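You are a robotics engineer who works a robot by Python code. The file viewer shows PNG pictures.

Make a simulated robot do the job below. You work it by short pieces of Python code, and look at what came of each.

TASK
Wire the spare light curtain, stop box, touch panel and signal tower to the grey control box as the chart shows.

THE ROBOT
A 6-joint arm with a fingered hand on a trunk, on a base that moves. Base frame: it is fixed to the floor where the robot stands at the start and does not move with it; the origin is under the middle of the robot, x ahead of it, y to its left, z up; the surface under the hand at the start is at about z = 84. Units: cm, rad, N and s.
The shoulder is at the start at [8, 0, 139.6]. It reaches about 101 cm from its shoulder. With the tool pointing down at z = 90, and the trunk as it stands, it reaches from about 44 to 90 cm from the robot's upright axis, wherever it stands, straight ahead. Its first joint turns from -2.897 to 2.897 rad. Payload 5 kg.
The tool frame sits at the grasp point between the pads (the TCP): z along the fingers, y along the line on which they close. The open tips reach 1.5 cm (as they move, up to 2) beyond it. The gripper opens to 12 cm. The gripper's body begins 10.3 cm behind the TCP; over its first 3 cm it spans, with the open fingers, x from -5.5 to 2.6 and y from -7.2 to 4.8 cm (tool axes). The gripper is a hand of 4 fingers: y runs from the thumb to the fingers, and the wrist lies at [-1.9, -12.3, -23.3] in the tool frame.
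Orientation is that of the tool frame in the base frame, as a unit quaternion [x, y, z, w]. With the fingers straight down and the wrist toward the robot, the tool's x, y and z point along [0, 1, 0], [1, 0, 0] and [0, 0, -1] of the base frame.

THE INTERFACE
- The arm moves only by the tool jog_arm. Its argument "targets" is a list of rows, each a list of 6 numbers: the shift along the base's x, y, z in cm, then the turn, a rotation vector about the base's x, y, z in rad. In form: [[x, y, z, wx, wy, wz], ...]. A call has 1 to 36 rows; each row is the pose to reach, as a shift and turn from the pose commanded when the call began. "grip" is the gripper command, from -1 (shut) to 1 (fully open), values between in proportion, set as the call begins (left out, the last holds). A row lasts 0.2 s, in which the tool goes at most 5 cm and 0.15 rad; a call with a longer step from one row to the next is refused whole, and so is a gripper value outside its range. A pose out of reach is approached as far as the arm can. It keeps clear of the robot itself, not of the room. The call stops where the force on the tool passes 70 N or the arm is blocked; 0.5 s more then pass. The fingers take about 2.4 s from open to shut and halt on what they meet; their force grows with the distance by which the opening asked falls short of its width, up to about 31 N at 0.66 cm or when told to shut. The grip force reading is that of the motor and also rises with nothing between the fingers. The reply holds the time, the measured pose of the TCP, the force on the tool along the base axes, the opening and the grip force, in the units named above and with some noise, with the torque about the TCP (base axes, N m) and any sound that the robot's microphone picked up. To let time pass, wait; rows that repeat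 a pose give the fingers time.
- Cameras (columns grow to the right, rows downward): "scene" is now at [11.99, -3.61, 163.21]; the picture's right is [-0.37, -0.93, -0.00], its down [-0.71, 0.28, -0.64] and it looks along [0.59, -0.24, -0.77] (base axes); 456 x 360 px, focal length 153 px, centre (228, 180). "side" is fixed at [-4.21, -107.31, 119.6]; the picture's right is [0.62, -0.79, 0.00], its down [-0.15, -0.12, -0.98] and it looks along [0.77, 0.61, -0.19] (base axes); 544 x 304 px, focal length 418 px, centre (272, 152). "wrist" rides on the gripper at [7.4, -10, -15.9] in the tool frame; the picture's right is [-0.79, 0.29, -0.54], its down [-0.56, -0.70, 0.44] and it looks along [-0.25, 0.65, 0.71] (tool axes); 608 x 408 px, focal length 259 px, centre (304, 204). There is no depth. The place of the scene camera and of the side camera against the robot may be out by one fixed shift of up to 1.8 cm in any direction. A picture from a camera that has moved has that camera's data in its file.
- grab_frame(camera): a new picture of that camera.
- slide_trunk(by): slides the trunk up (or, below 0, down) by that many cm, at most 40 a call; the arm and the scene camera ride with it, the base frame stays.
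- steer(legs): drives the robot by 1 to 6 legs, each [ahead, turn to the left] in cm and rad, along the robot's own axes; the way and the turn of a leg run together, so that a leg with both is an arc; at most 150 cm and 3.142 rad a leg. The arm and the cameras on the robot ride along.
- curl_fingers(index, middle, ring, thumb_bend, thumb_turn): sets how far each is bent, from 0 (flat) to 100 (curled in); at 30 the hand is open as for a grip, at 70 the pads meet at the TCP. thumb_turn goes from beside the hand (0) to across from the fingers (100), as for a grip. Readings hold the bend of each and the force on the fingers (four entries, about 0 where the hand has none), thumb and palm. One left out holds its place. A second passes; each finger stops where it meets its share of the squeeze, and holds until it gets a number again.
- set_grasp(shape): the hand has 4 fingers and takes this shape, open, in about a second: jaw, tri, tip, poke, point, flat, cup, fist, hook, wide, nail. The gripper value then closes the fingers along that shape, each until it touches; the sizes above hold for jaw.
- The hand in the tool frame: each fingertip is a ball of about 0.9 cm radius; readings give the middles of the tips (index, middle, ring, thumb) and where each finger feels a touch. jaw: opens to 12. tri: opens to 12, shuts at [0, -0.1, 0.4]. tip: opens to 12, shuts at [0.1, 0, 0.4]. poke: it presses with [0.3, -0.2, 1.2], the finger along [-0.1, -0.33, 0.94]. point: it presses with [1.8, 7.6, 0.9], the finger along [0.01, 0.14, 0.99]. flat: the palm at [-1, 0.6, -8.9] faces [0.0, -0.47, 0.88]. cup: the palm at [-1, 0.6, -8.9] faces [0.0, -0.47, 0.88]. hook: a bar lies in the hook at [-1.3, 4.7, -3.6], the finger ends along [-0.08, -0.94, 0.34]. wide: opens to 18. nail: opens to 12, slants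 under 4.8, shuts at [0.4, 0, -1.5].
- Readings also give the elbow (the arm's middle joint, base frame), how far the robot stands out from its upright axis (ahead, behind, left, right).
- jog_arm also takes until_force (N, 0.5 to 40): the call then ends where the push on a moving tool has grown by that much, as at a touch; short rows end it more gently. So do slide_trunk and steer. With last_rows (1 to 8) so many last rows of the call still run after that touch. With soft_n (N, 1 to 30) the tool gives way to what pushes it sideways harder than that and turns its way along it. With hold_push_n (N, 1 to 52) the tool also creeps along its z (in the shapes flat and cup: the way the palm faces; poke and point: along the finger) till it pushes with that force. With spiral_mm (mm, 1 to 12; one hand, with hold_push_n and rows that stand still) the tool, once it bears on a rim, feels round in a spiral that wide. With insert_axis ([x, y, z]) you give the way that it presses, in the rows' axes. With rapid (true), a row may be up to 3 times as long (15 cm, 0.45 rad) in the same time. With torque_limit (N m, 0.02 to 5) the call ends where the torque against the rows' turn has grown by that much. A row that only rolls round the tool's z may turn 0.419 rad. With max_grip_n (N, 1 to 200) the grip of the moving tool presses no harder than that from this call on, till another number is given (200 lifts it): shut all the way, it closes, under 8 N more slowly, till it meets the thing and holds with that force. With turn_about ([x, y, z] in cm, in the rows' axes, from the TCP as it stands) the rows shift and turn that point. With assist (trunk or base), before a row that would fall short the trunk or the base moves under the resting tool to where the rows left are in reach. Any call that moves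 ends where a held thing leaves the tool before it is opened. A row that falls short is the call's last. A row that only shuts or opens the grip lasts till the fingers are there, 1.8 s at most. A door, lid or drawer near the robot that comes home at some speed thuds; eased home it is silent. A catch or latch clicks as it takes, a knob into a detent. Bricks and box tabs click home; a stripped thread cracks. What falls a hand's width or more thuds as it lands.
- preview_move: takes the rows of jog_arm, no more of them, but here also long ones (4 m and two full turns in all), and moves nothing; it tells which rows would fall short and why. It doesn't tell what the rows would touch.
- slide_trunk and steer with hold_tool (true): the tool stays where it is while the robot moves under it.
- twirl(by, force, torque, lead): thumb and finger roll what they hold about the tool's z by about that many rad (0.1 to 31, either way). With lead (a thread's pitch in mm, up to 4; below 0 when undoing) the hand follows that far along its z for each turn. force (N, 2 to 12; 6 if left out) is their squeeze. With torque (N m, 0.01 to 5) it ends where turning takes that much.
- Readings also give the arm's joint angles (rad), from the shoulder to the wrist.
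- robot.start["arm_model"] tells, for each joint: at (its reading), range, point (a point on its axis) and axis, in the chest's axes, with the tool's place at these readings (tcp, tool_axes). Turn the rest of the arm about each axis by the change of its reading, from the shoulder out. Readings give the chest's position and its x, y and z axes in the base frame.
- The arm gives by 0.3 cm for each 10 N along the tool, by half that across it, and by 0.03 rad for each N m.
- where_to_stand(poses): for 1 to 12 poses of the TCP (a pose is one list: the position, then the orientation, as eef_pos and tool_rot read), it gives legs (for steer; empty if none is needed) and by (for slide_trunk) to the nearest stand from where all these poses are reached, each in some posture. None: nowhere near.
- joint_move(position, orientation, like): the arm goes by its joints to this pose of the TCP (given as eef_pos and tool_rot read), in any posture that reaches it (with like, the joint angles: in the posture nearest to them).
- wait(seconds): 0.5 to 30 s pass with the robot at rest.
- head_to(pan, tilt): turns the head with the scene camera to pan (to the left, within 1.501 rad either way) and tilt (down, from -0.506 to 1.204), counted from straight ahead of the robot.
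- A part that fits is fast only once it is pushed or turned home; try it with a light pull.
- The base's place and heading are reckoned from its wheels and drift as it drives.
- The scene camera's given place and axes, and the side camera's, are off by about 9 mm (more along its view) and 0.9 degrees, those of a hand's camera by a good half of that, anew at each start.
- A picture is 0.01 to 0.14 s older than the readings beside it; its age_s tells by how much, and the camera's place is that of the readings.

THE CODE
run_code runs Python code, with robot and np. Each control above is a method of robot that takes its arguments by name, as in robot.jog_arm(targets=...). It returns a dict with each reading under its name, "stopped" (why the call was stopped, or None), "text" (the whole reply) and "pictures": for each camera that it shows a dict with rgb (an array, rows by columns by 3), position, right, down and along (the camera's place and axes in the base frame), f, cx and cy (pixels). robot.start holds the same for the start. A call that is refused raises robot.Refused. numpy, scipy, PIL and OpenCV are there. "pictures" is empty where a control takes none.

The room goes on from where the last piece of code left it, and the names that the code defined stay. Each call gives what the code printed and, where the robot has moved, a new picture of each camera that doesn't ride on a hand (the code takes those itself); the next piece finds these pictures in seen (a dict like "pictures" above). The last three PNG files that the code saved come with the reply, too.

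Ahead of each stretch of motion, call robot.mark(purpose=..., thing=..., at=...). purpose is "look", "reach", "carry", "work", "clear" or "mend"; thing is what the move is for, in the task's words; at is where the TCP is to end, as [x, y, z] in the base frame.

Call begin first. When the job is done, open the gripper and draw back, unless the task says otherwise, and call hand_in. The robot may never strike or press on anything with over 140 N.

Request:
begin()

```text
The code runs in /workdir/runs/start0.
time: 0.0
eef_pos: [60.6, -37.91, 119.29]
tool_rot: [0.707, 0.707, 0.0, 0.0]
force: [0.5, 0.0, -0.3]
moment: [0.0, -0.03, 0.0]
gripper_width: 11.98
grasp_force: 0.0
shape: jaw
bend: [30.0, 30.0, 30.0, 30.0, 97.0]
finger forces: [0.0, 0.0, 0.1, 0.1, 0.0, 0.1]
fingertips: [[0.8, 6.84, 0.48], [-1.31, 6.96, 0.57], [-3.54, 6.97, -0.01], [-0.01, -6.95, 0.23]]
joint angles: [0.78, 0.888, 0.0, 1.642, 0.482, -1.993, -0.457]
elbow: [32.15, -24.09, 116.79]
trunk travel left (down, up): [-67.5, 16.5]
robot x, y, heading: [0.29, -0.13, 0.002]
stands out: [69.8, 29.6, 33.8, 45.2]
chest position: [-0.06, -0.04, 139.5]
chest axes: [[1.0, 0.0, -0.0001], [0.0, 1.0, 0.0002], [0.0001, -0.0002, 1.0]]
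head pan, tilt: [-0.38, 0.876]
at 0 s; pictures: scene, side
```

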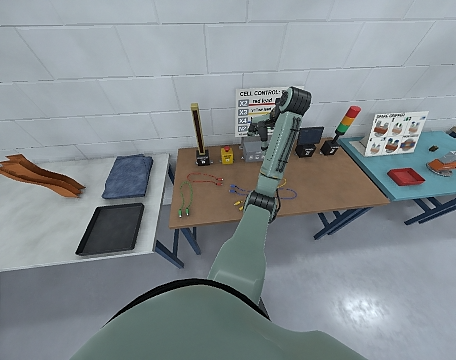

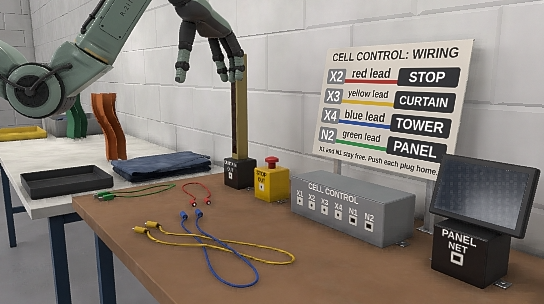

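```python
import numpy as np, cv2
from PIL import Image
print(robot.start.keys())
print(robot.start['arm_model'])
def save(p,name,s=2,crop=None):
    im=p['rgb']
    if crop: im=im[crop[1]:crop[3],crop[0]:crop[2]]
    im=cv2.resize(im,None,fx=s,fy=s,interpolation=cv2.INTER_CUBIC)
    Image.fromarray(im).save(name)
P={}
for c in ['scene','side','wrist']:
    r=robot.grab_frame(camera=c)
    print(r.keys()); 
    p=r['pictures'][c]; P[c]=p
    print(c,{k:v for k,v in p.items() if k!='rgb'})
save(P['scene'],'scene.png',5,(150,70,400,250))
save(P['side'],'side.png',3)
save(P['wrist'],'wrist.png',2)
```

```text
dict_keys(['stopped', 'text', 'time', 'eef_pos', 'tool_rot', 'force', 'moment', 'gripper_width', 'grasp_force', 'shape', 'bend', 'finger forces', 'fingertips', 'joint angles', 'elbow', 'trunk travel left (down, up)', 'robot x, y, heading', 'stands out', 'chest position', 'chest axes', 'head pan, tilt', 'pictures', 'arm_model'])
{'at': [0.78034, 0.8889, 0.0, 1.64235, 0.48258, -1.99264, -0.45763], 'range': [[-2.86234, 2.86234], [-1.15192, 2.16421], [0.0, 0.0], [0.03491, 2.56563], [-2.86234, 2.86234], [-2.00713, 2.00713], [-3.00197, 3.00197]], 'point': [[7.99, 0.02, 10.51], [7.99, 0.02, 0.01], [14.73, -6.65, -7.69], [32.19, -23.93, -22.64], [38.87, -30.55, -15.94], [48.28, -39.86, 3.0], [52.5, -39.86, -2.59]], 'axis': [[0.0001, -0.0002, -1.0], [-0.7035, -0.7107, 0.0], [0.0, 0.0, 0.0], [-0.7035, -0.7107, 0.0], [0.4072, -0.403, 0.8196], [-0.3529, -0.8971, -0.2658], [0.6019, -0.0001, -0.7986]], 'slides': [False, False, False, False, False, False, False], 'tcp': [60.58, -37.92, -20.3], 'tool_axes': [[0.0, 1.0, -0.0002], [1.0, 0.0, 0.0001], [0.0001, -0.0002, -1.0]]}
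dict_keys(['stopped', 'text', 'taken', 'pictures'])
scene {'position': array([ 11.99,  -3.61, 163.21]), 'right': array([-3.708e-01, -9.287e-01, -1.000e-04]), 'down': array([-0.7132,  0.2848, -0.6405]), 'along': array([ 0.5949, -0.2374, -0.768 ]), 'f': 153.3, 'cx': 228.0, 'cy': 180.0, 'age_s': 0.025}
dict_keys(['stopped', 'text', 'taken', 'pictures'])
side {'position': array([  -4.21, -107.31,  119.6 ]), 'right': array([ 0.6182, -0.786 ,  0.    ]), 'down': array([-0.1498, -0.1178, -0.9817]), 'along': array([ 0.7716,  0.6069, -0.1906]), 'f': 417.6, 'cx': 272.0, 'cy': 152.0, 'age_s': 0.038}
dict_keys(['stopped', 'text', 'taken', 'pictures'])
wrist {'position': array([ 50.59, -30.58, 135.12]), 'right': array([ 0.2881, -0.7893,  0.5422]), 'down': array([-0.7004, -0.5598, -0.4427]), 'along': array([ 0.6529, -0.2522, -0.7142]), 'f': 258.6, 'cx': 304.0, 'cy': 204.0, 'age_s': 0.027}
at 0 s; pictures: scene.png, side.png, wrist.png
```

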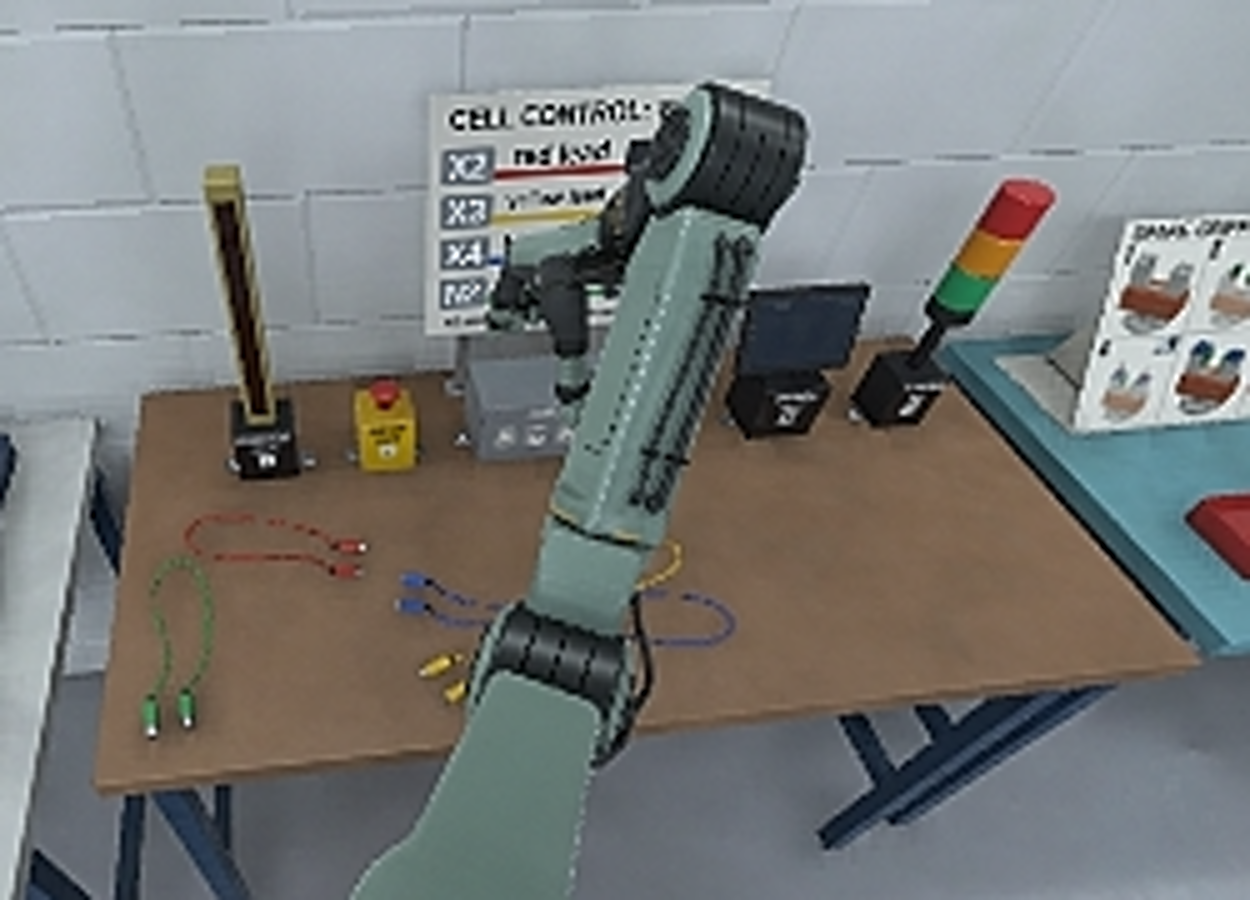

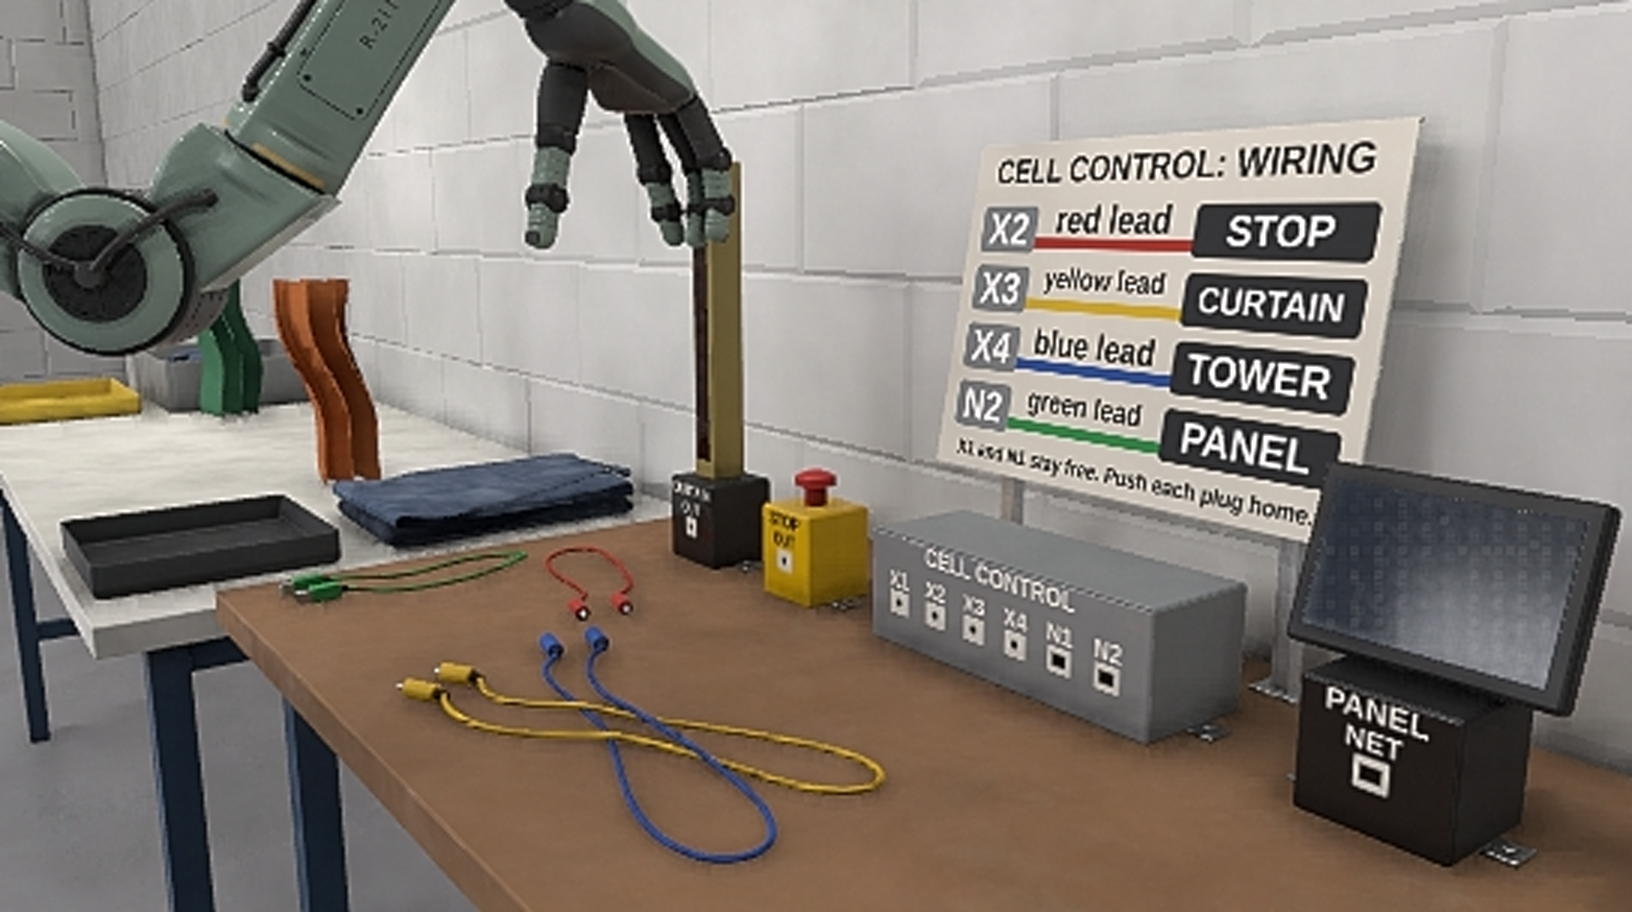

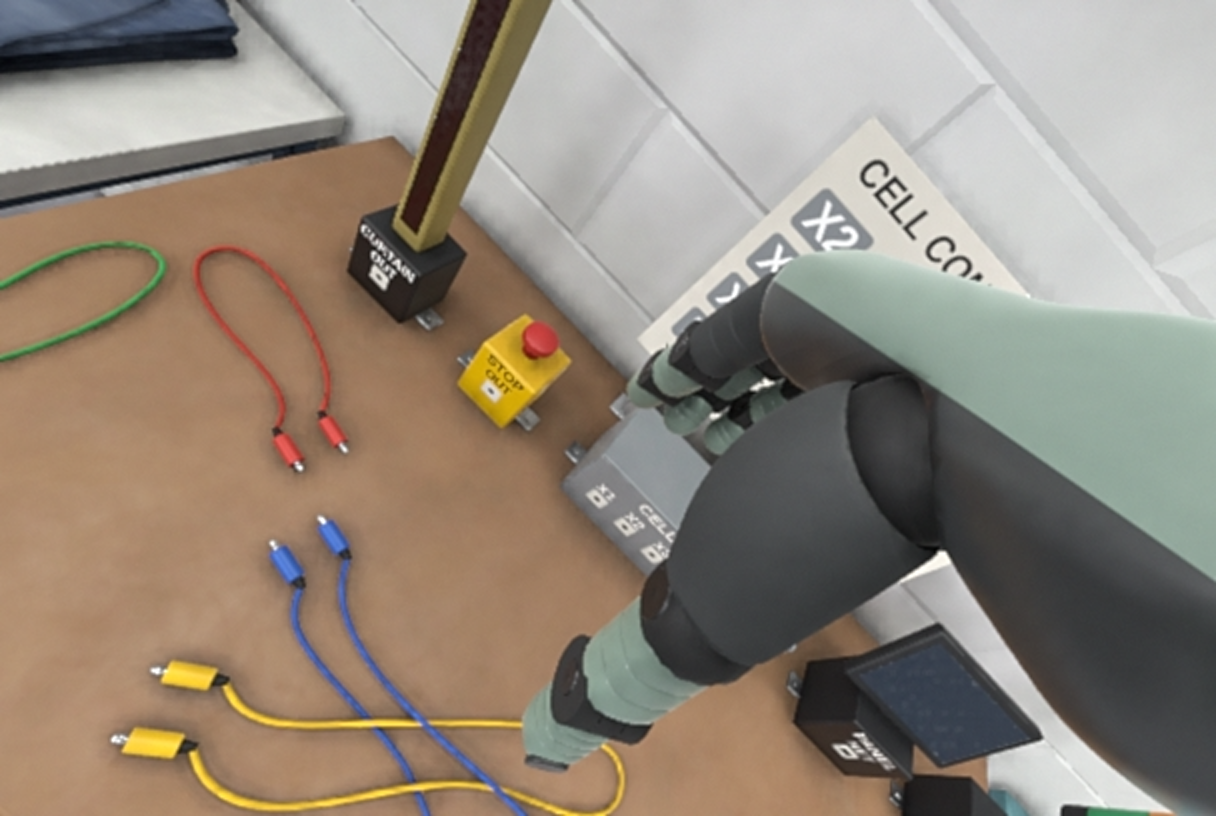

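```python
def grab(c,n=1):
    ps=[robot.grab_frame(camera=c)['pictures'][c] for i in range(n)]
    p=dict(ps[-1]); 
    if n>1: p['rgb']=np.mean([q['rgb'].astype(float) for q in ps],0).round().astype(np.uint8)
    return p
def ray(p,u,v):
    d=np.array(p['along'])+np.array(p['right'])*(u-p['cx'])/p['f']+np.array(p['down'])*(v-p['cy'])/p['f']
    return np.array(p['position'],float),d/np.linalg.norm(d)
def onz(p,u,v,z):
    o,d=ray(p,u,v); return o+d*(z-o[2])/d[2]
def proj(p,X):
    d=np.array(X,float)-p['position']; z=d@p['along']
    return np.array([p['cx']+p['f']*(d@p['right'])/z,p['cy']+p['f']*(d@p['down'])/z])
def tri(obs):
    A=np.zeros((3,3));b=np.zeros(3)
    for p,u,v in obs:
        o,d=ray(p,u,v);M=np.eye(3)-np.outer(d,d);A+=M;b+=M@o
    X=np.linalg.solve(A,b)
    return X,[np.round(proj(p,X)-[u,v],1) for p,u,v in obs]
def zoom(p,name,crop,s=6,grid=10):
    x0,y0,x1,y1=crop
    im=p['rgb'][y0:y1,x0:x1]
    im=cv2.resize(im,None,fx=s,fy=s,interpolation=cv2.INTER_CUBIC).copy()
    if grid:
        for x in range((x0//grid+1)*grid,x1,grid):
            X=int((x-x0)*s); cv2.line(im,(X,0),(X,8),(255,0,255),1)
            if x%(2*grid)==0: cv2.putText(im,str(x),(X-12,20),0,0.4,(255,0,255),1)
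        for y in range((y0//grid+1)*grid,y1,grid):
            Y=int((y-y0)*s); cv2.line(im,(0,Y),(8,Y),(255,0,255),1)
            if y%(2*grid)==0: cv2.putText(im,str(y),(10,Y+4),0,0.4,(255,0,255),1)
    Image.fromarray(im).save(name)
for c in P: P[c]=grab(c,6)
P0=dict(P)
zoom(P['wrist'],'a.png',(40,240,330,408),5)
zoom(P['side'],'b.png',(80,170,310,300),6)
zoom(P['side'],'c.png',(210,140,500,290),5)
```

```text
at 0 s; pictures: a.png, b.png, c.png
```

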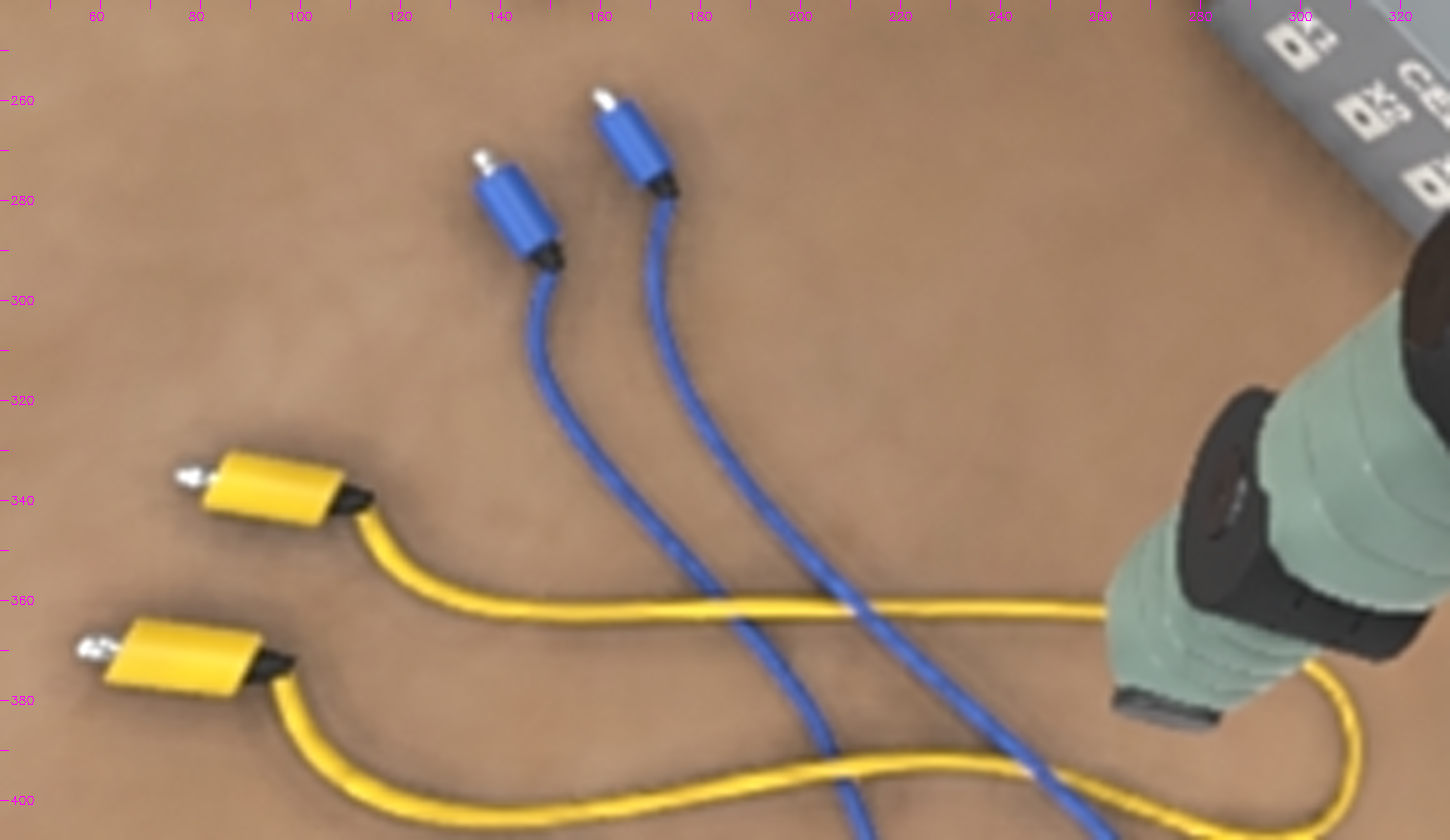

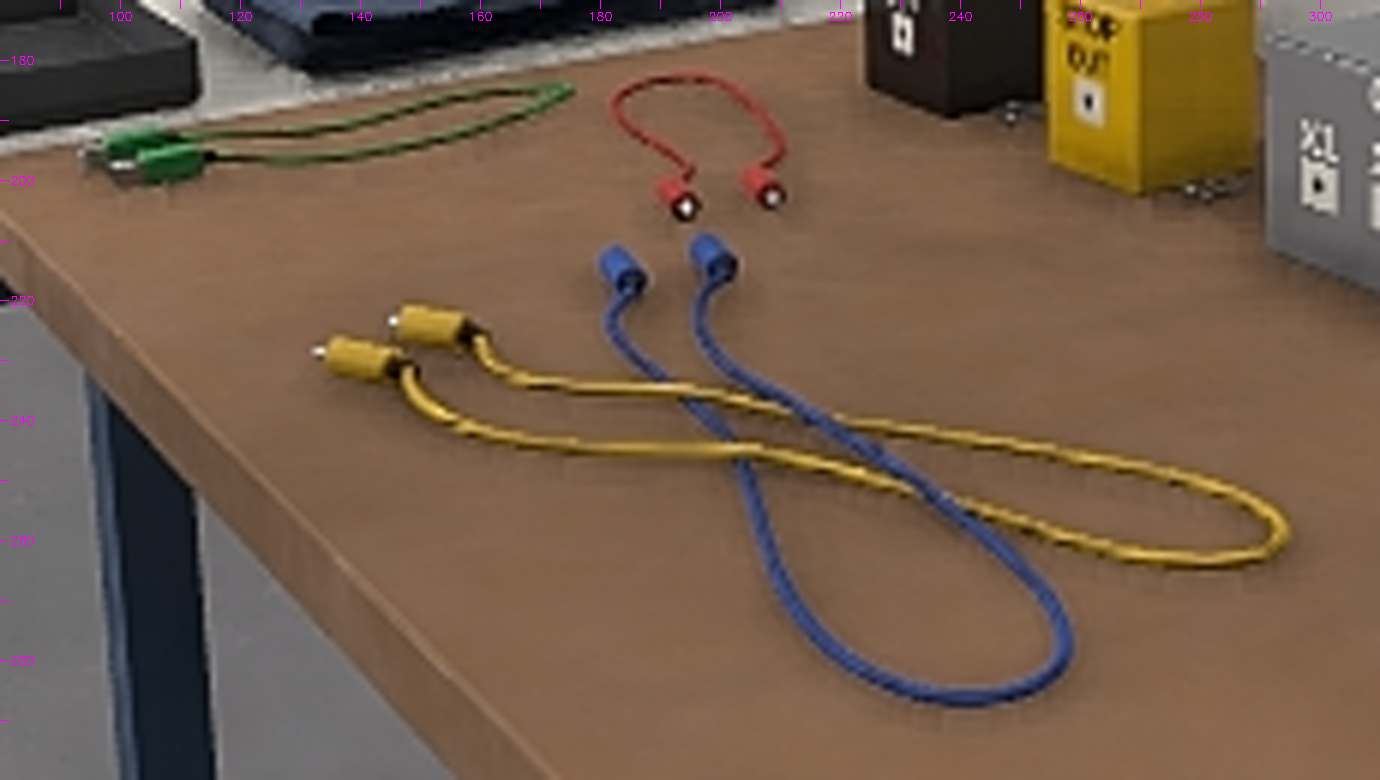

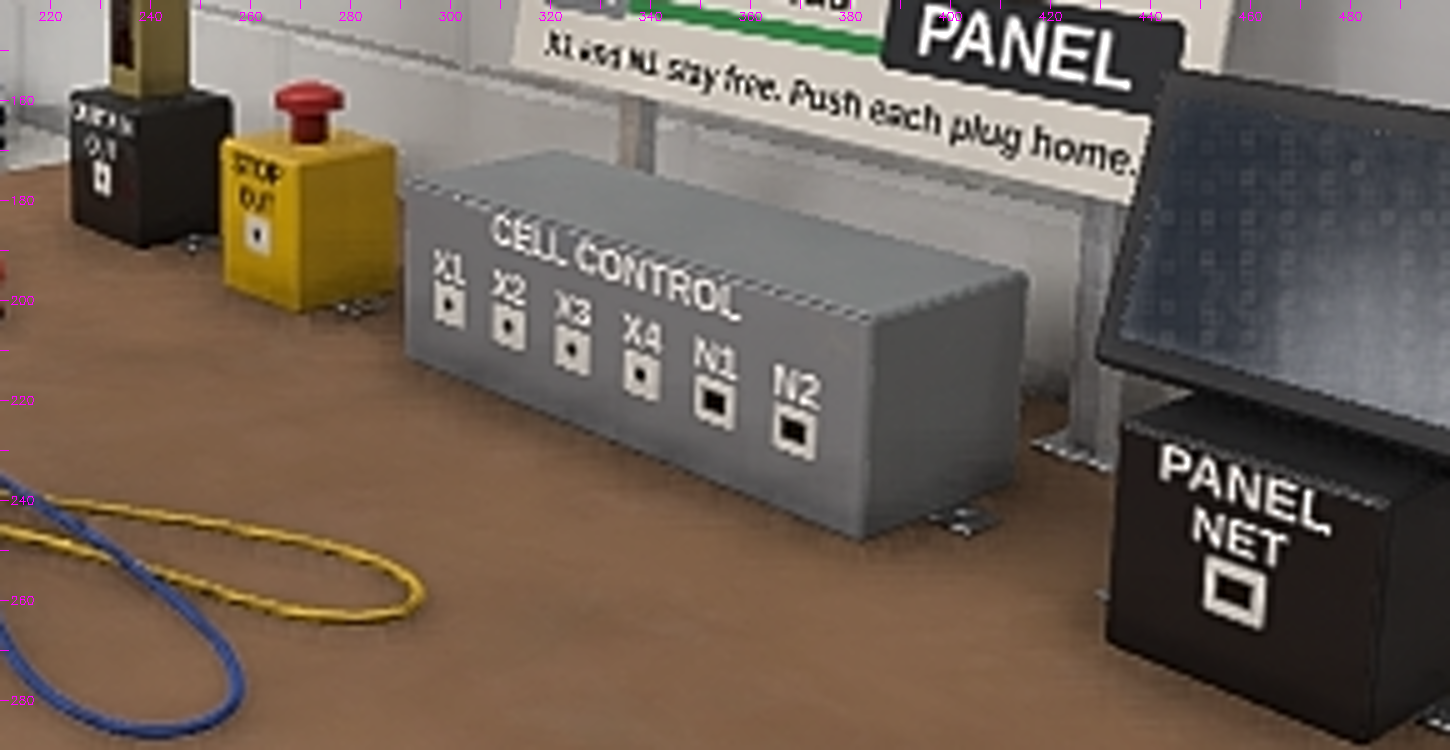

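```python
np.set_printoptions(precision=2,suppress=True,linewidth=160)
zoom(P['wrist'],'a.png',(80,100,350,300),5)
zoom(P['scene'],'b.png',(160,130,280,235),10,grid=5)
zoom(P['scene'],'c.png',(270,95,400,225),9,grid=5)
```

```text
at 0 s; pictures: a.png, b.png, c.png
```

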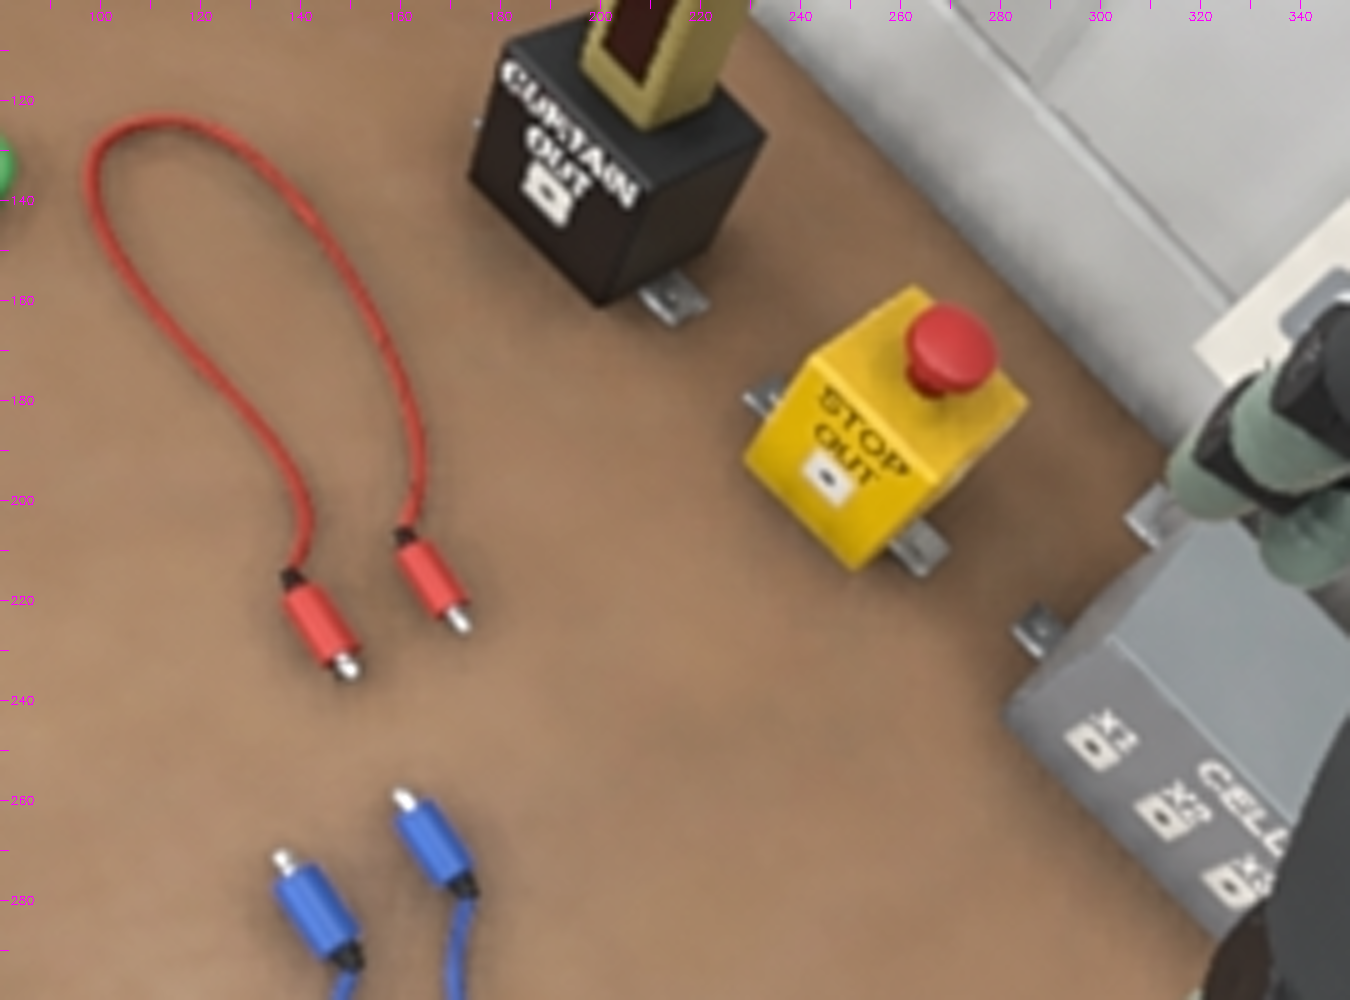

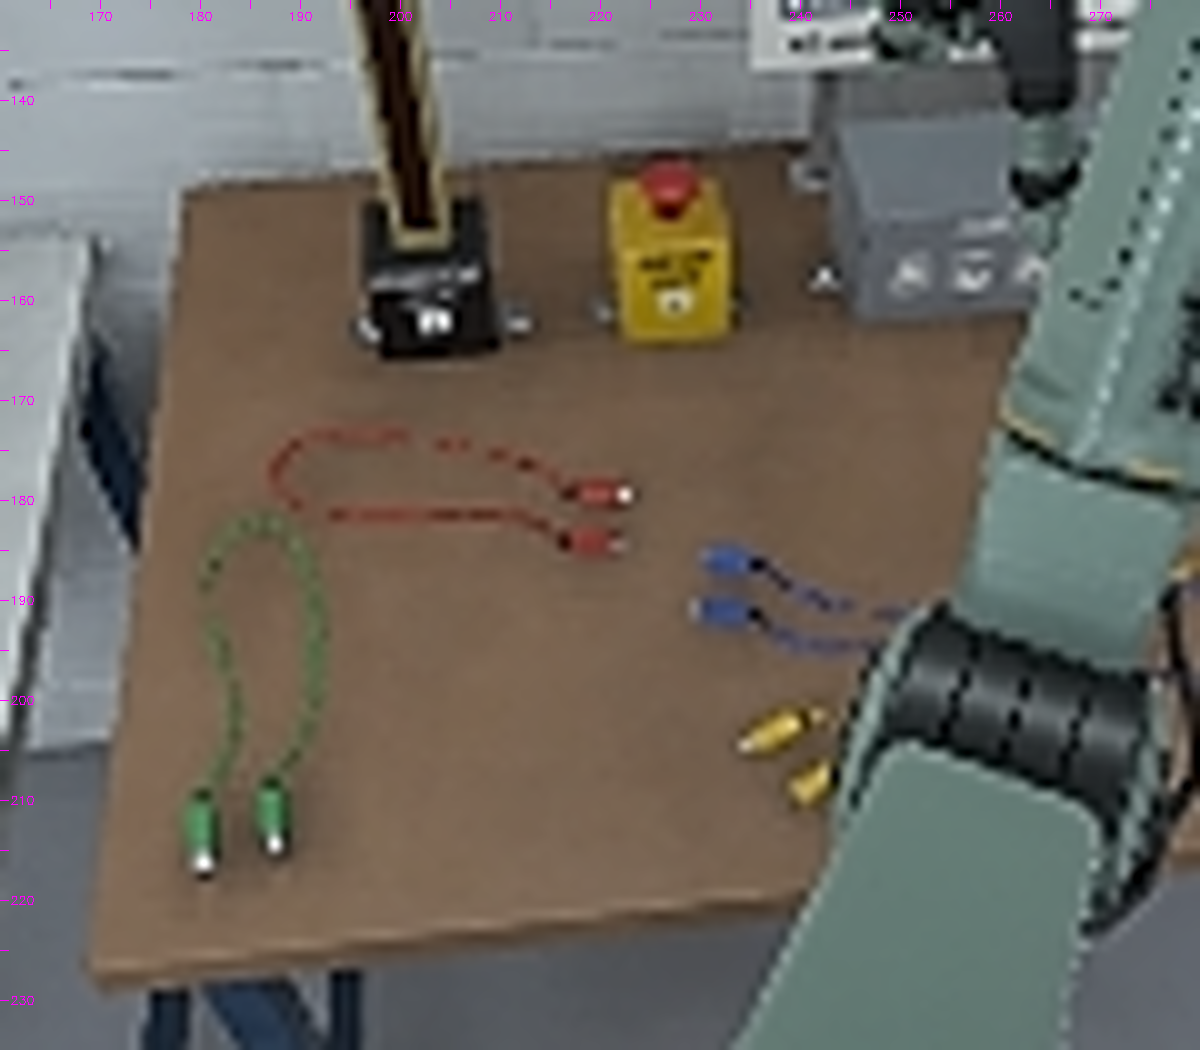

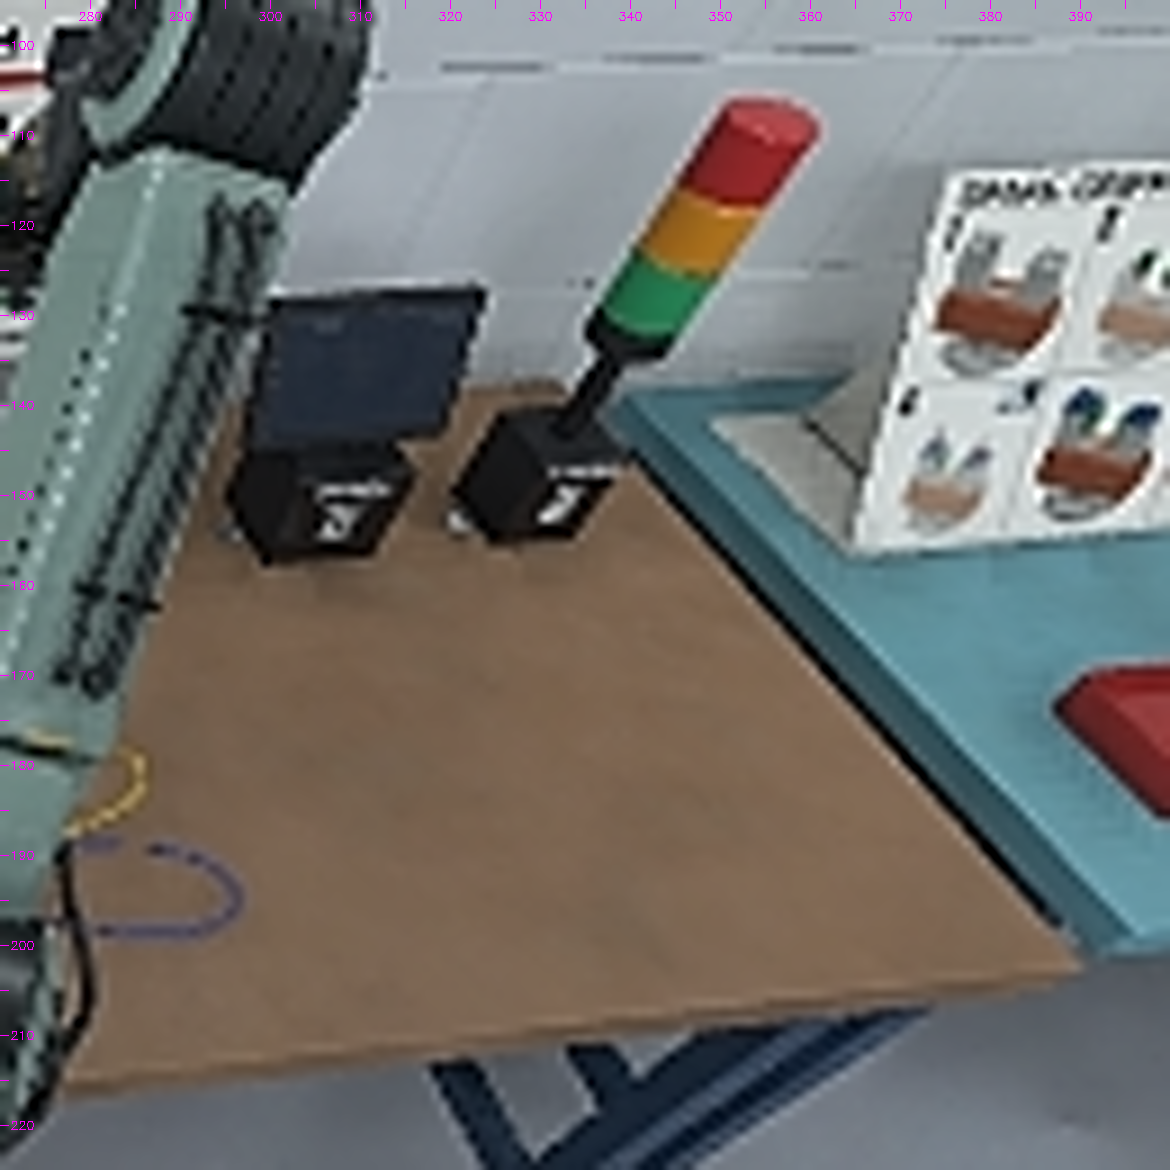

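```python
W,S,C=P0['wrist'],P0['side'],P0['scene']
def w(x,y): return (W,80+x/5,100+y/5)
def w2(x,y): return (W,40+x/5,240+y/5)
def sb(x,y): return (S,80+x/6,170+y/6)
def sc(x,y): return (S,210+x/5,140+y/5)
def cb(x,y): return (C,160+x/10,130+y/10)
def cc(x,y): return (C,270+x/9,95+y/9)
pts={
'curtain':[w(548,194),sc(102,179),cb(435,322)],
'stop':[w(828,477),sc(257,235),cb(674,302)],
'X1':[w(1093,747),sc(449,305),cb(906,278)],
'X2':[w(1163,817),sc(508,326),cb(972,277)],
'X3':[w(1231,887),sc(571,349)],
'panel':[(W,423.5,375.5),sc(1234,595),cc(338,522)],
'redA':[w(433,578),sb(763,187),cb(597,493)],
'redB':[w(318,622),sb(677,196),cb(592,541)],
'blueA':[w(434,842),sb(711,255),cb(728,561)],
'blueB':[w(317,908),sb(620,268),cb(723,610)],
'yelA':[w2(273,487),sb(433,325),cb(777,730)],
'yelB':[w2(183,657),sb(360,358),cb(815,780)],
'grnA':[sb(170,162),cb(271,808)],
'grnB':[sb(135,144),cb(201,822)],
'stopbtn':[w(952,345),sc(309,95),cb(668,180)],
'stopFR':[w(853,570),sc(301,313),cb(727,339)],
'curtFR':[w(601,307),sc(143,248),cb(498,351)],
'boxFL':[w(1003,715),sc(406,355),cb(858,321)],
}
for k,v in pts.items():
    X,e=tri(v); print(k,X,e, '| w+s',tri(v[:2])[0])
print('table corners',onz(*cb(90,972),84),onz(*cc(1083,965),84),onz(*cb(185,190),84),onz(*cc(560,382),84))
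print('tower',onz(*cc(555,510),88), 'panel',onz(*cc(338,522),88))
for n,q in [('X4',sc(640,374)),('N1',sc(714,402)),('N2',sc(794,431))]: print(n,onz(*q,88))
```

```text
curtain [ 90.8  -16.65  87.24] [array([-0.9, -1.9]), array([ 2.7, -2.5]), array([0.3, 1.9])] | w+s [ 90.26 -16.66  86.78]
stop [ 86.35 -33.24  87.4 ] [array([-1.6, -2.2]), array([ 2.9, -2.8]), array([0.5, 1.7])] | w+s [ 85.63 -33.44  87.1 ]
X1 [ 81.95 -49.67  87.68] [array([-1.7, -2.9]), array([ 3.1, -3.8]), array([0.7, 1.9])] | w+s [ 81.09 -49.92  87.35]
X2 [ 80.55 -54.12  87.77] [array([-1.9, -2.1]), array([ 3. , -3.7]), array([0.6, 1.6])] | w+s [ 79.87 -54.3   87.47]
X3 [ 78.63 -58.66  87.55] [array([-2.8,  1.2]), array([ 2.2, -1.9])] | w+s [ 78.63 -58.66  87.55]
panel [ 70.76 -90.83  88.18] [array([-2.9, -2.8]), array([ 4.1, -7. ]), array([0.6, 1.7])] | w+s [ 69.97 -90.93  87.88]
redA [ 74.43 -23.    83.92] [array([-1. , -2.7]), array([ 2.7, -2.3]), array([0.6, 1.8])] | w+s [ 73.81 -23.17  83.58]
redB [ 70.64 -21.18  84.07] [array([-0.3, -2.4]), array([ 2.6, -2.3]), array([0.5, 1.8])] | w+s [ 70.14 -21.2   83.62]
blueA [ 65.83 -28.9   84.16] [array([-1.2, -2.8]), array([ 2.9, -2.5]), array([0.7, 1.7])] | w+s [ 65.24 -29.07  83.82]
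blueB [ 62.3  -27.12  84.17] [array([-1.1, -3.2]), array([ 2.9, -2.5]), array([0.8, 1.8])] | w+s [ 61.69 -27.31  83.8 ]
yelA [ 53.1  -26.66  84.22] [array([-0. , -3.5]), array([ 3. , -2.6]), array([0.7, 1.9])] | w+s [ 52.52 -26.76  83.79]
yelB [ 49.17 -27.45  84.24] [array([-0.1, -4.8]), array([ 3. , -2.7]), array([1. , 1.9])] | w+s [ 48.5  -27.67  83.86]
grnA [59.45  2.67 83.89] [array([ 3.4, -2.2]), array([-0.1,  2. ])] | w+s [59.45  2.67 83.89]
grnB [59.93  6.56 83.99] [array([ 3.5, -2.3]), array([-0.1,  2.1])] | w+s [59.93  6.56 83.99]
stopbtn [ 89.99 -34.16  95.25] [array([-1.3, -2.3]), array([ 2.7, -3. ]), array([0.4, 1.9])] | w+s [ 89.27 -34.32  94.9 ]
stopFR [ 85.47 -36.97  83.5 ] [array([-1. , -1.6]), array([ 2.3, -2.4]), array([0.4, 1.4])] | w+s [ 84.93 -37.09  83.24]
curtFR [ 90.11 -20.76  83.51] [array([-0.8, -1.8]), array([ 2.7, -2.5]), array([0.3, 1.8])] | w+s [ 89.54 -20.8   83.09]
boxFL [ 82.86 -46.4   83.99] [array([-1.6, -1.7]), array([ 3.2, -3.5]), array([0.4, 1.7])] | w+s [ 82.22 -46.52  83.64]
table corners [54.5  13.44 84.  ] [  21.09 -112.13   84.  ] [118.54  -3.    84.  ] [  84.56 -130.8    84.  ]
tower [  67.09 -109.89   88.  ] panel [ 72.6  -91.94  88.  ]
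X4 [ 74.9  -63.87  88.  ]
N1 [ 73.73 -68.14  88.  ]
N2 [ 72.69 -72.36  88.  ]
at 0 s; pictures: none, as the robot has not moved
```

```python
from scipy.spatial.transform import Rotation as Rot, Slerp
from scipy.optimize import least_squares
AM=robot.start['arm_model']
q0=np.array(AM['at']); RNG=np.array(AM['range']); JP=np.array(AM['point']); JA=np.array(AM['axis'])
T0=np.array(AM['tcp']); R0=np.array(AM['tool_axes']).T
def rodr(a,t):
    K=np.array([[0,-a[2],a[1]],[a[2],0,-a[0]],[-a[1],a[0],0]]);return np.eye(3)+np.sin(t)*K+(1-np.cos(t))*K@K
def fk(q,pts=False):
    R=np.eye(3);p=np.zeros(3);out=[]
    for i in range(7):
        out.append(R@JP[i]+p)
        if i==2: continue
        Ri=rodr(JA[i]/np.linalg.norm(JA[i]),q[i]-q0[i]); p=p+R@(JP[i]-Ri@JP[i]); R=R@Ri
    return (R@T0+p,R@R0,np.array(out)) if pts else (R@T0+p,R@R0)
print('links',np.linalg.norm(JP[3]-JP[1]),np.linalg.norm(JP[5]-JP[3]))
print(R0)
zt=84.2
for n,a,b in [('yelA',w2(212,480),w2(335,497)),('yelB',w2(120,650),w2(248,665)),('redA',w(412,548),w(455,607)),('blueB',w(292,872),w(342,945))]:
    A=onz(*a,zt);B=onz(*b,zt);print(n,A,B,np.linalg.norm(A-B))
print('pin',np.linalg.norm(onz(*w2(177,476),zt)-onz(*w2(215,480),zt)),np.linalg.norm(onz(*w(470,630),zt)-onz(*w(450,603),zt)))
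# diam
for n,a,b in [('yelA',w2(280,460),w2(268,517)),('blueB',w(297,920),w(337,893))]:
    o,d1=ray(*a);o,d2=ray(*b);X=onz(*a,zt);print(n,'diam',np.linalg.norm(d1-d2)*np.linalg.norm(X-o))
def plen(L): 
    X=np.array([onz(*a,83.7) for a in L]);return np.linalg.norm(np.diff(X,axis=0),axis=1).sum()
print('red',plen([w(*a) for a in [(405,535),(420,470),(400,380),(340,260),(260,160),(170,120),(105,145),(92,190),(130,280),(210,370),(280,450),(307,515),(292,575)]]))
print('blue',plen([sb(*a) for a in [(720,270),(698,320),(740,375),(850,435),(1000,550),(1070,640),(1040,685),(960,700),(860,675),(780,590),(740,450),(670,385),(610,325),(630,285)]]))
print('yel',plen([sb(*a) for a in [(475,335),(520,380),(700,392),(900,428),(1150,468),(1260,500),(1288,530),(1240,558),(1120,555),(950,500),(760,452),(560,445),(440,415),(405,370)]]))
print('grn',plen([cb(*a) for a in [(272,780),(310,720),(322,630),(305,550),(265,518),(220,540),(207,590),(225,670),(237,730),(205,795)]]))
```

```text
links 40.893336865557934 34.206177804601325
[[ 0.  1.  0.]
 [ 1.  0. -0.]
 [-0.  0. -1.]]
yelA [ 52.35 -25.56  84.2 ] [ 53.09 -28.48  84.2 ] 3.0126211655727886
yelB [ 48.42 -26.48  84.2 ] [ 49.06 -29.31  84.2 ] 2.900694039924112
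redA [ 74.54 -22.21  84.2 ] [ 73.37 -24.8   84.2 ] 2.8454930593097743
blueB [ 62.56 -26.24  84.2 ] [ 61.3  -28.92  84.2 ] 2.9634888783639695
pin 0.8789208890663527 1.3031612531006178
yelA diam 1.4532035487191128
blueB diam 1.3259336175725747
red 44.968001074415575
blue 81.14533705901738
yel 76.66297934198994
grn 44.81686087592939
at 0 s; pictures: none, as the robot has not moved
```

```python
A_T=np.radians(-15.1)
N=np.array([np.cos(A_T),np.sin(A_T),0]);T=np.array([-np.sin(A_T),np.cos(A_T),0]);U=np.array([0,0,1.])
def tb(n,t,z): return n*N+t*T+z*U
def bt(X): return np.array([X@N,X@T,X[2]])
def Rplug(psi,th):
    d=np.array([np.cos(psi),np.sin(psi),0]);x=np.cos(th)*d+np.sin(th)*U;z=np.sin(th)*d-np.cos(th)*U
    return np.column_stack([x,np.cross(z,x),z])
IDX=[0,1,3,4,5,6]
def ik(p,R,chest,head,qi):
    Rc=rodr(U,head);pl=Rc.T@(p-chest);Rl=Rc.T@R
    def f(x):
        q=np.zeros(7);q[IDX]=x;a,b=fk(q)
        return np.r_[a-pl,20*Rot.from_matrix(b@Rl.T).as_rotvec()]
    x0=np.clip(np.array(qi)[IDX],RNG[IDX,0]+1e-3,RNG[IDX,1]-1e-3)
    s=least_squares(f,x0,bounds=(RNG[IDX,0],RNG[IDX,1]),max_nfev=60)
    q=np.zeros(7);q[IDX]=s.x
    pts=fk(q,True)[2]@Rc.T+chest
    return q,np.linalg.norm(s.fun),pts
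for k in ['grnA','grnB']: print(k,bt(tri(pts[k])[0]))
print(onz(*cb(272,790),84)-onz(*cb(275,840),84),onz(*cb(201,800),84)-onz(*cb(203,860),84))
th=np.radians(40)
D=np.radians
poses={'red':(tb(75,-2.7,84.5),D(-114)),'blue':(tb(69,-11,84.5),D(65)),'yel':(tb(56,-13,84.5),D(104)),'grn':(tb(56,20,84.5),D(170)),
'curt':(tb(89.5,7.3,87.5),A_T),'stop':(tb(89.5,-10,87.5),A_T),'X2':(tb(89.5,-31.6,87.5),A_T),'X4':(tb(89.5,-41,87.5),A_T),'N2':(tb(89.5,-50,87.5),A_T),'panel':(tb(89.5,-69.6,87.5),A_T),'tower':(tb(89.5,-88.5,87.5),A_T)}
def test(n,t,zc,head,th=th):
    print('stand',n,t,zc,np.degrees(head))
    for k,(p,psi) in poses.items():
        best=None
        for q5 in (0.5,-1,1.5):
            qi=q0.copy();qi[4]=q5;qi[5]=-1.2;qi[0]=0;qi[6]=0
            q,e,pp=ik(p,Rplug(psi,th),tb(n,t,zc),head,qi)
            if best is None or e<best[1]-1e-3: best=(q,e,pp)
            if e<1e-3:break
        print('  %6s'%k,best[0],'err %.2f'%best[1],'elbow',bt(best[2][3]))
test(15,-5,139.5,A_T)
test(15,-30,135,D(-50))
```

```text
grnA [56.7  18.07 83.89]
grnB [56.15 21.94 83.99]
[ 3.23 -0.52  0.  ] [ 3.83 -0.59  0.  ]
stand 15 -5 139.5 -15.1
     red [-0.25  0.97  0.    0.21 -0.27 -1.97 -2.52] err 2.24 elbow [ 57.72   3.81 119.8 ]
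    blue [ 0.57 -0.02  0.    1.78  0.82 -1.33 -0.18] err 0.00 elbow [25.42 -6.55 98.72]
     yel [ 0.75  0.09  0.    1.65  0.92 -1.99 -0.73] err 0.00 elbow [ 28.35 -10.    99.28]
     grn [-0.27  0.37  0.    1.26  0.86 -2.01 -0.91] err 0.22 elbow [ 40.53  -0.06 102.9 ]
    curt [-0.46  0.46  0.    1.2  -0.88 -1.43  2.29] err 0.00 elbow [ 42.33   4.51 104.75]
    stop [-0.14  0.32  0.    1.43 -0.78 -1.26  2.02] err 0.00 elbow [ 39.24  -2.62 102.06]
      X2 [ 0.28  0.36  0.    1.37 -0.55 -0.98  1.67] err 0.00 elbow [ 40.17  -9.9  102.73]
      X4 [ 0.44  0.45  0.    1.22 -0.44 -0.85  1.52] err 0.00 elbow [ 42.12 -14.05 104.53]
      N2 [ 0.58  0.59  0.    0.99 -0.35 -0.71  1.39] err 0.00 elbow [ 44.57 -19.09 107.77]
   panel [ 0.8   1.    0.    0.21 -0.33 -0.26  1.32] err 5.28 elbow [ 48.45 -31.02 120.92]
   tower [ 0.92  1.05  0.    0.21 -0.34 -0.21  1.26] err 17.90 elbow [ 45.45 -34.69 122.62]
stand 15 -30 135 -50.0
     red [-1.21  1.12  0.    0.21  0.02 -1.9  -2.2 ] err 8.74 elbow [ 53.15 -12.85 120.76]
    blue [-0.89 -0.09  0.    1.98  0.23 -1.01  0.67] err 0.00 elbow [ 21.9  -34.46  94.12]
     yel [-0.65 -0.14  0.    2.03  0.82 -1.47 -0.13] err 0.00 elbow [ 19.79 -34.63  94.15]
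     grn [-1.31  1.01  0.    0.21  0.92 -1.41 -0.96] err 0.49 elbow [ 49.52 -10.97 116.73]
    curt [-1.4   1.07  0.    0.21 -0.9  -1.32  2.8 ] err 3.66 elbow [ 47.92  -7.72 118.98]
    stop [-1.23  0.7   0.    0.92 -0.91 -1.53  2.43] err 0.00 elbow [ 45.27 -17.58 106.34]
      X2 [-0.9   0.41  0.    1.42 -0.82 -1.41  2.06] err 0.00 elbow [ 40.56 -28.93  99.24]
      X4 [-0.72  0.36  0.    1.49 -0.75 -1.31  1.92] err 0.00 elbow [ 39.53 -32.52  98.33]
      N2 [-0.55  0.36  0.    1.5  -0.65 -1.21  1.78] err 0.00 elbow [ 39.39 -35.65  98.22]
   panel [-0.19  0.48  0.    1.3  -0.43 -0.97  1.49] err 0.00 elbow [ 41.9  -43.55 100.69]
   tower [ 0.07  0.83  0.    0.68 -0.25 -0.61  1.27] err 0.00 elbow [ 46.88 -55.04 110.27]
at 0 s; pictures: none, as the robot has not moved
```

```python
robot.mark(purpose="reach",thing="red lead's plug",at=[74.4,-23.0,84.6])
r=robot.set_grasp(shape='tip'); print(r['text'])
S1=grab('side',3);W1=grab('wrist',3)
zoom(S1,'a.png',(140,0,280,110),8)
save(W1,'b.png',2)
```

```text
time: 0.9
eef_pos: [60.59, -37.91, 119.3]
tool_rot: [0.707, 0.707, 0.0, 0.0]
force: [0.5, -0.2, -0.2]
moment: [0.0, 0.05, -0.06]
gripper_width: 11.59
grasp_force: 0.0
shape: tip
bend: [32.0, 90.0, 94.0, 30.0, 97.0]
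finger forces: [0.0, 0.1, 0.0, 0.0, 0.0, 0.0]
fingertips: [[-0.02, 6.43, 0.54], [-1.2, -0.42, -4.92], [-3.27, -0.8, -6.28], [0.02, -7.04, 0.14]]
joint angles: [0.78, 0.888, 0.0, 1.642, 0.482, -1.993, -0.457]
elbow: [32.16, -23.79, 116.99]
trunk travel left (down, up): [-67.5, 16.5]
robot x, y, heading: [0.29, -0.13, 0.002]
stands out: [68.2, 29.6, 33.8, 45.2]
chest position: [-0.07, -0.04, 139.5]
chest axes: [[1.0, 0.0, 0.0], [0.0, 1.0, 0.0002], [0.0, -0.0002, 1.0]]
head pan, tilt: [-0.38, 0.876]
at 1 s; pictures: scene, side, a.png, b.png
```

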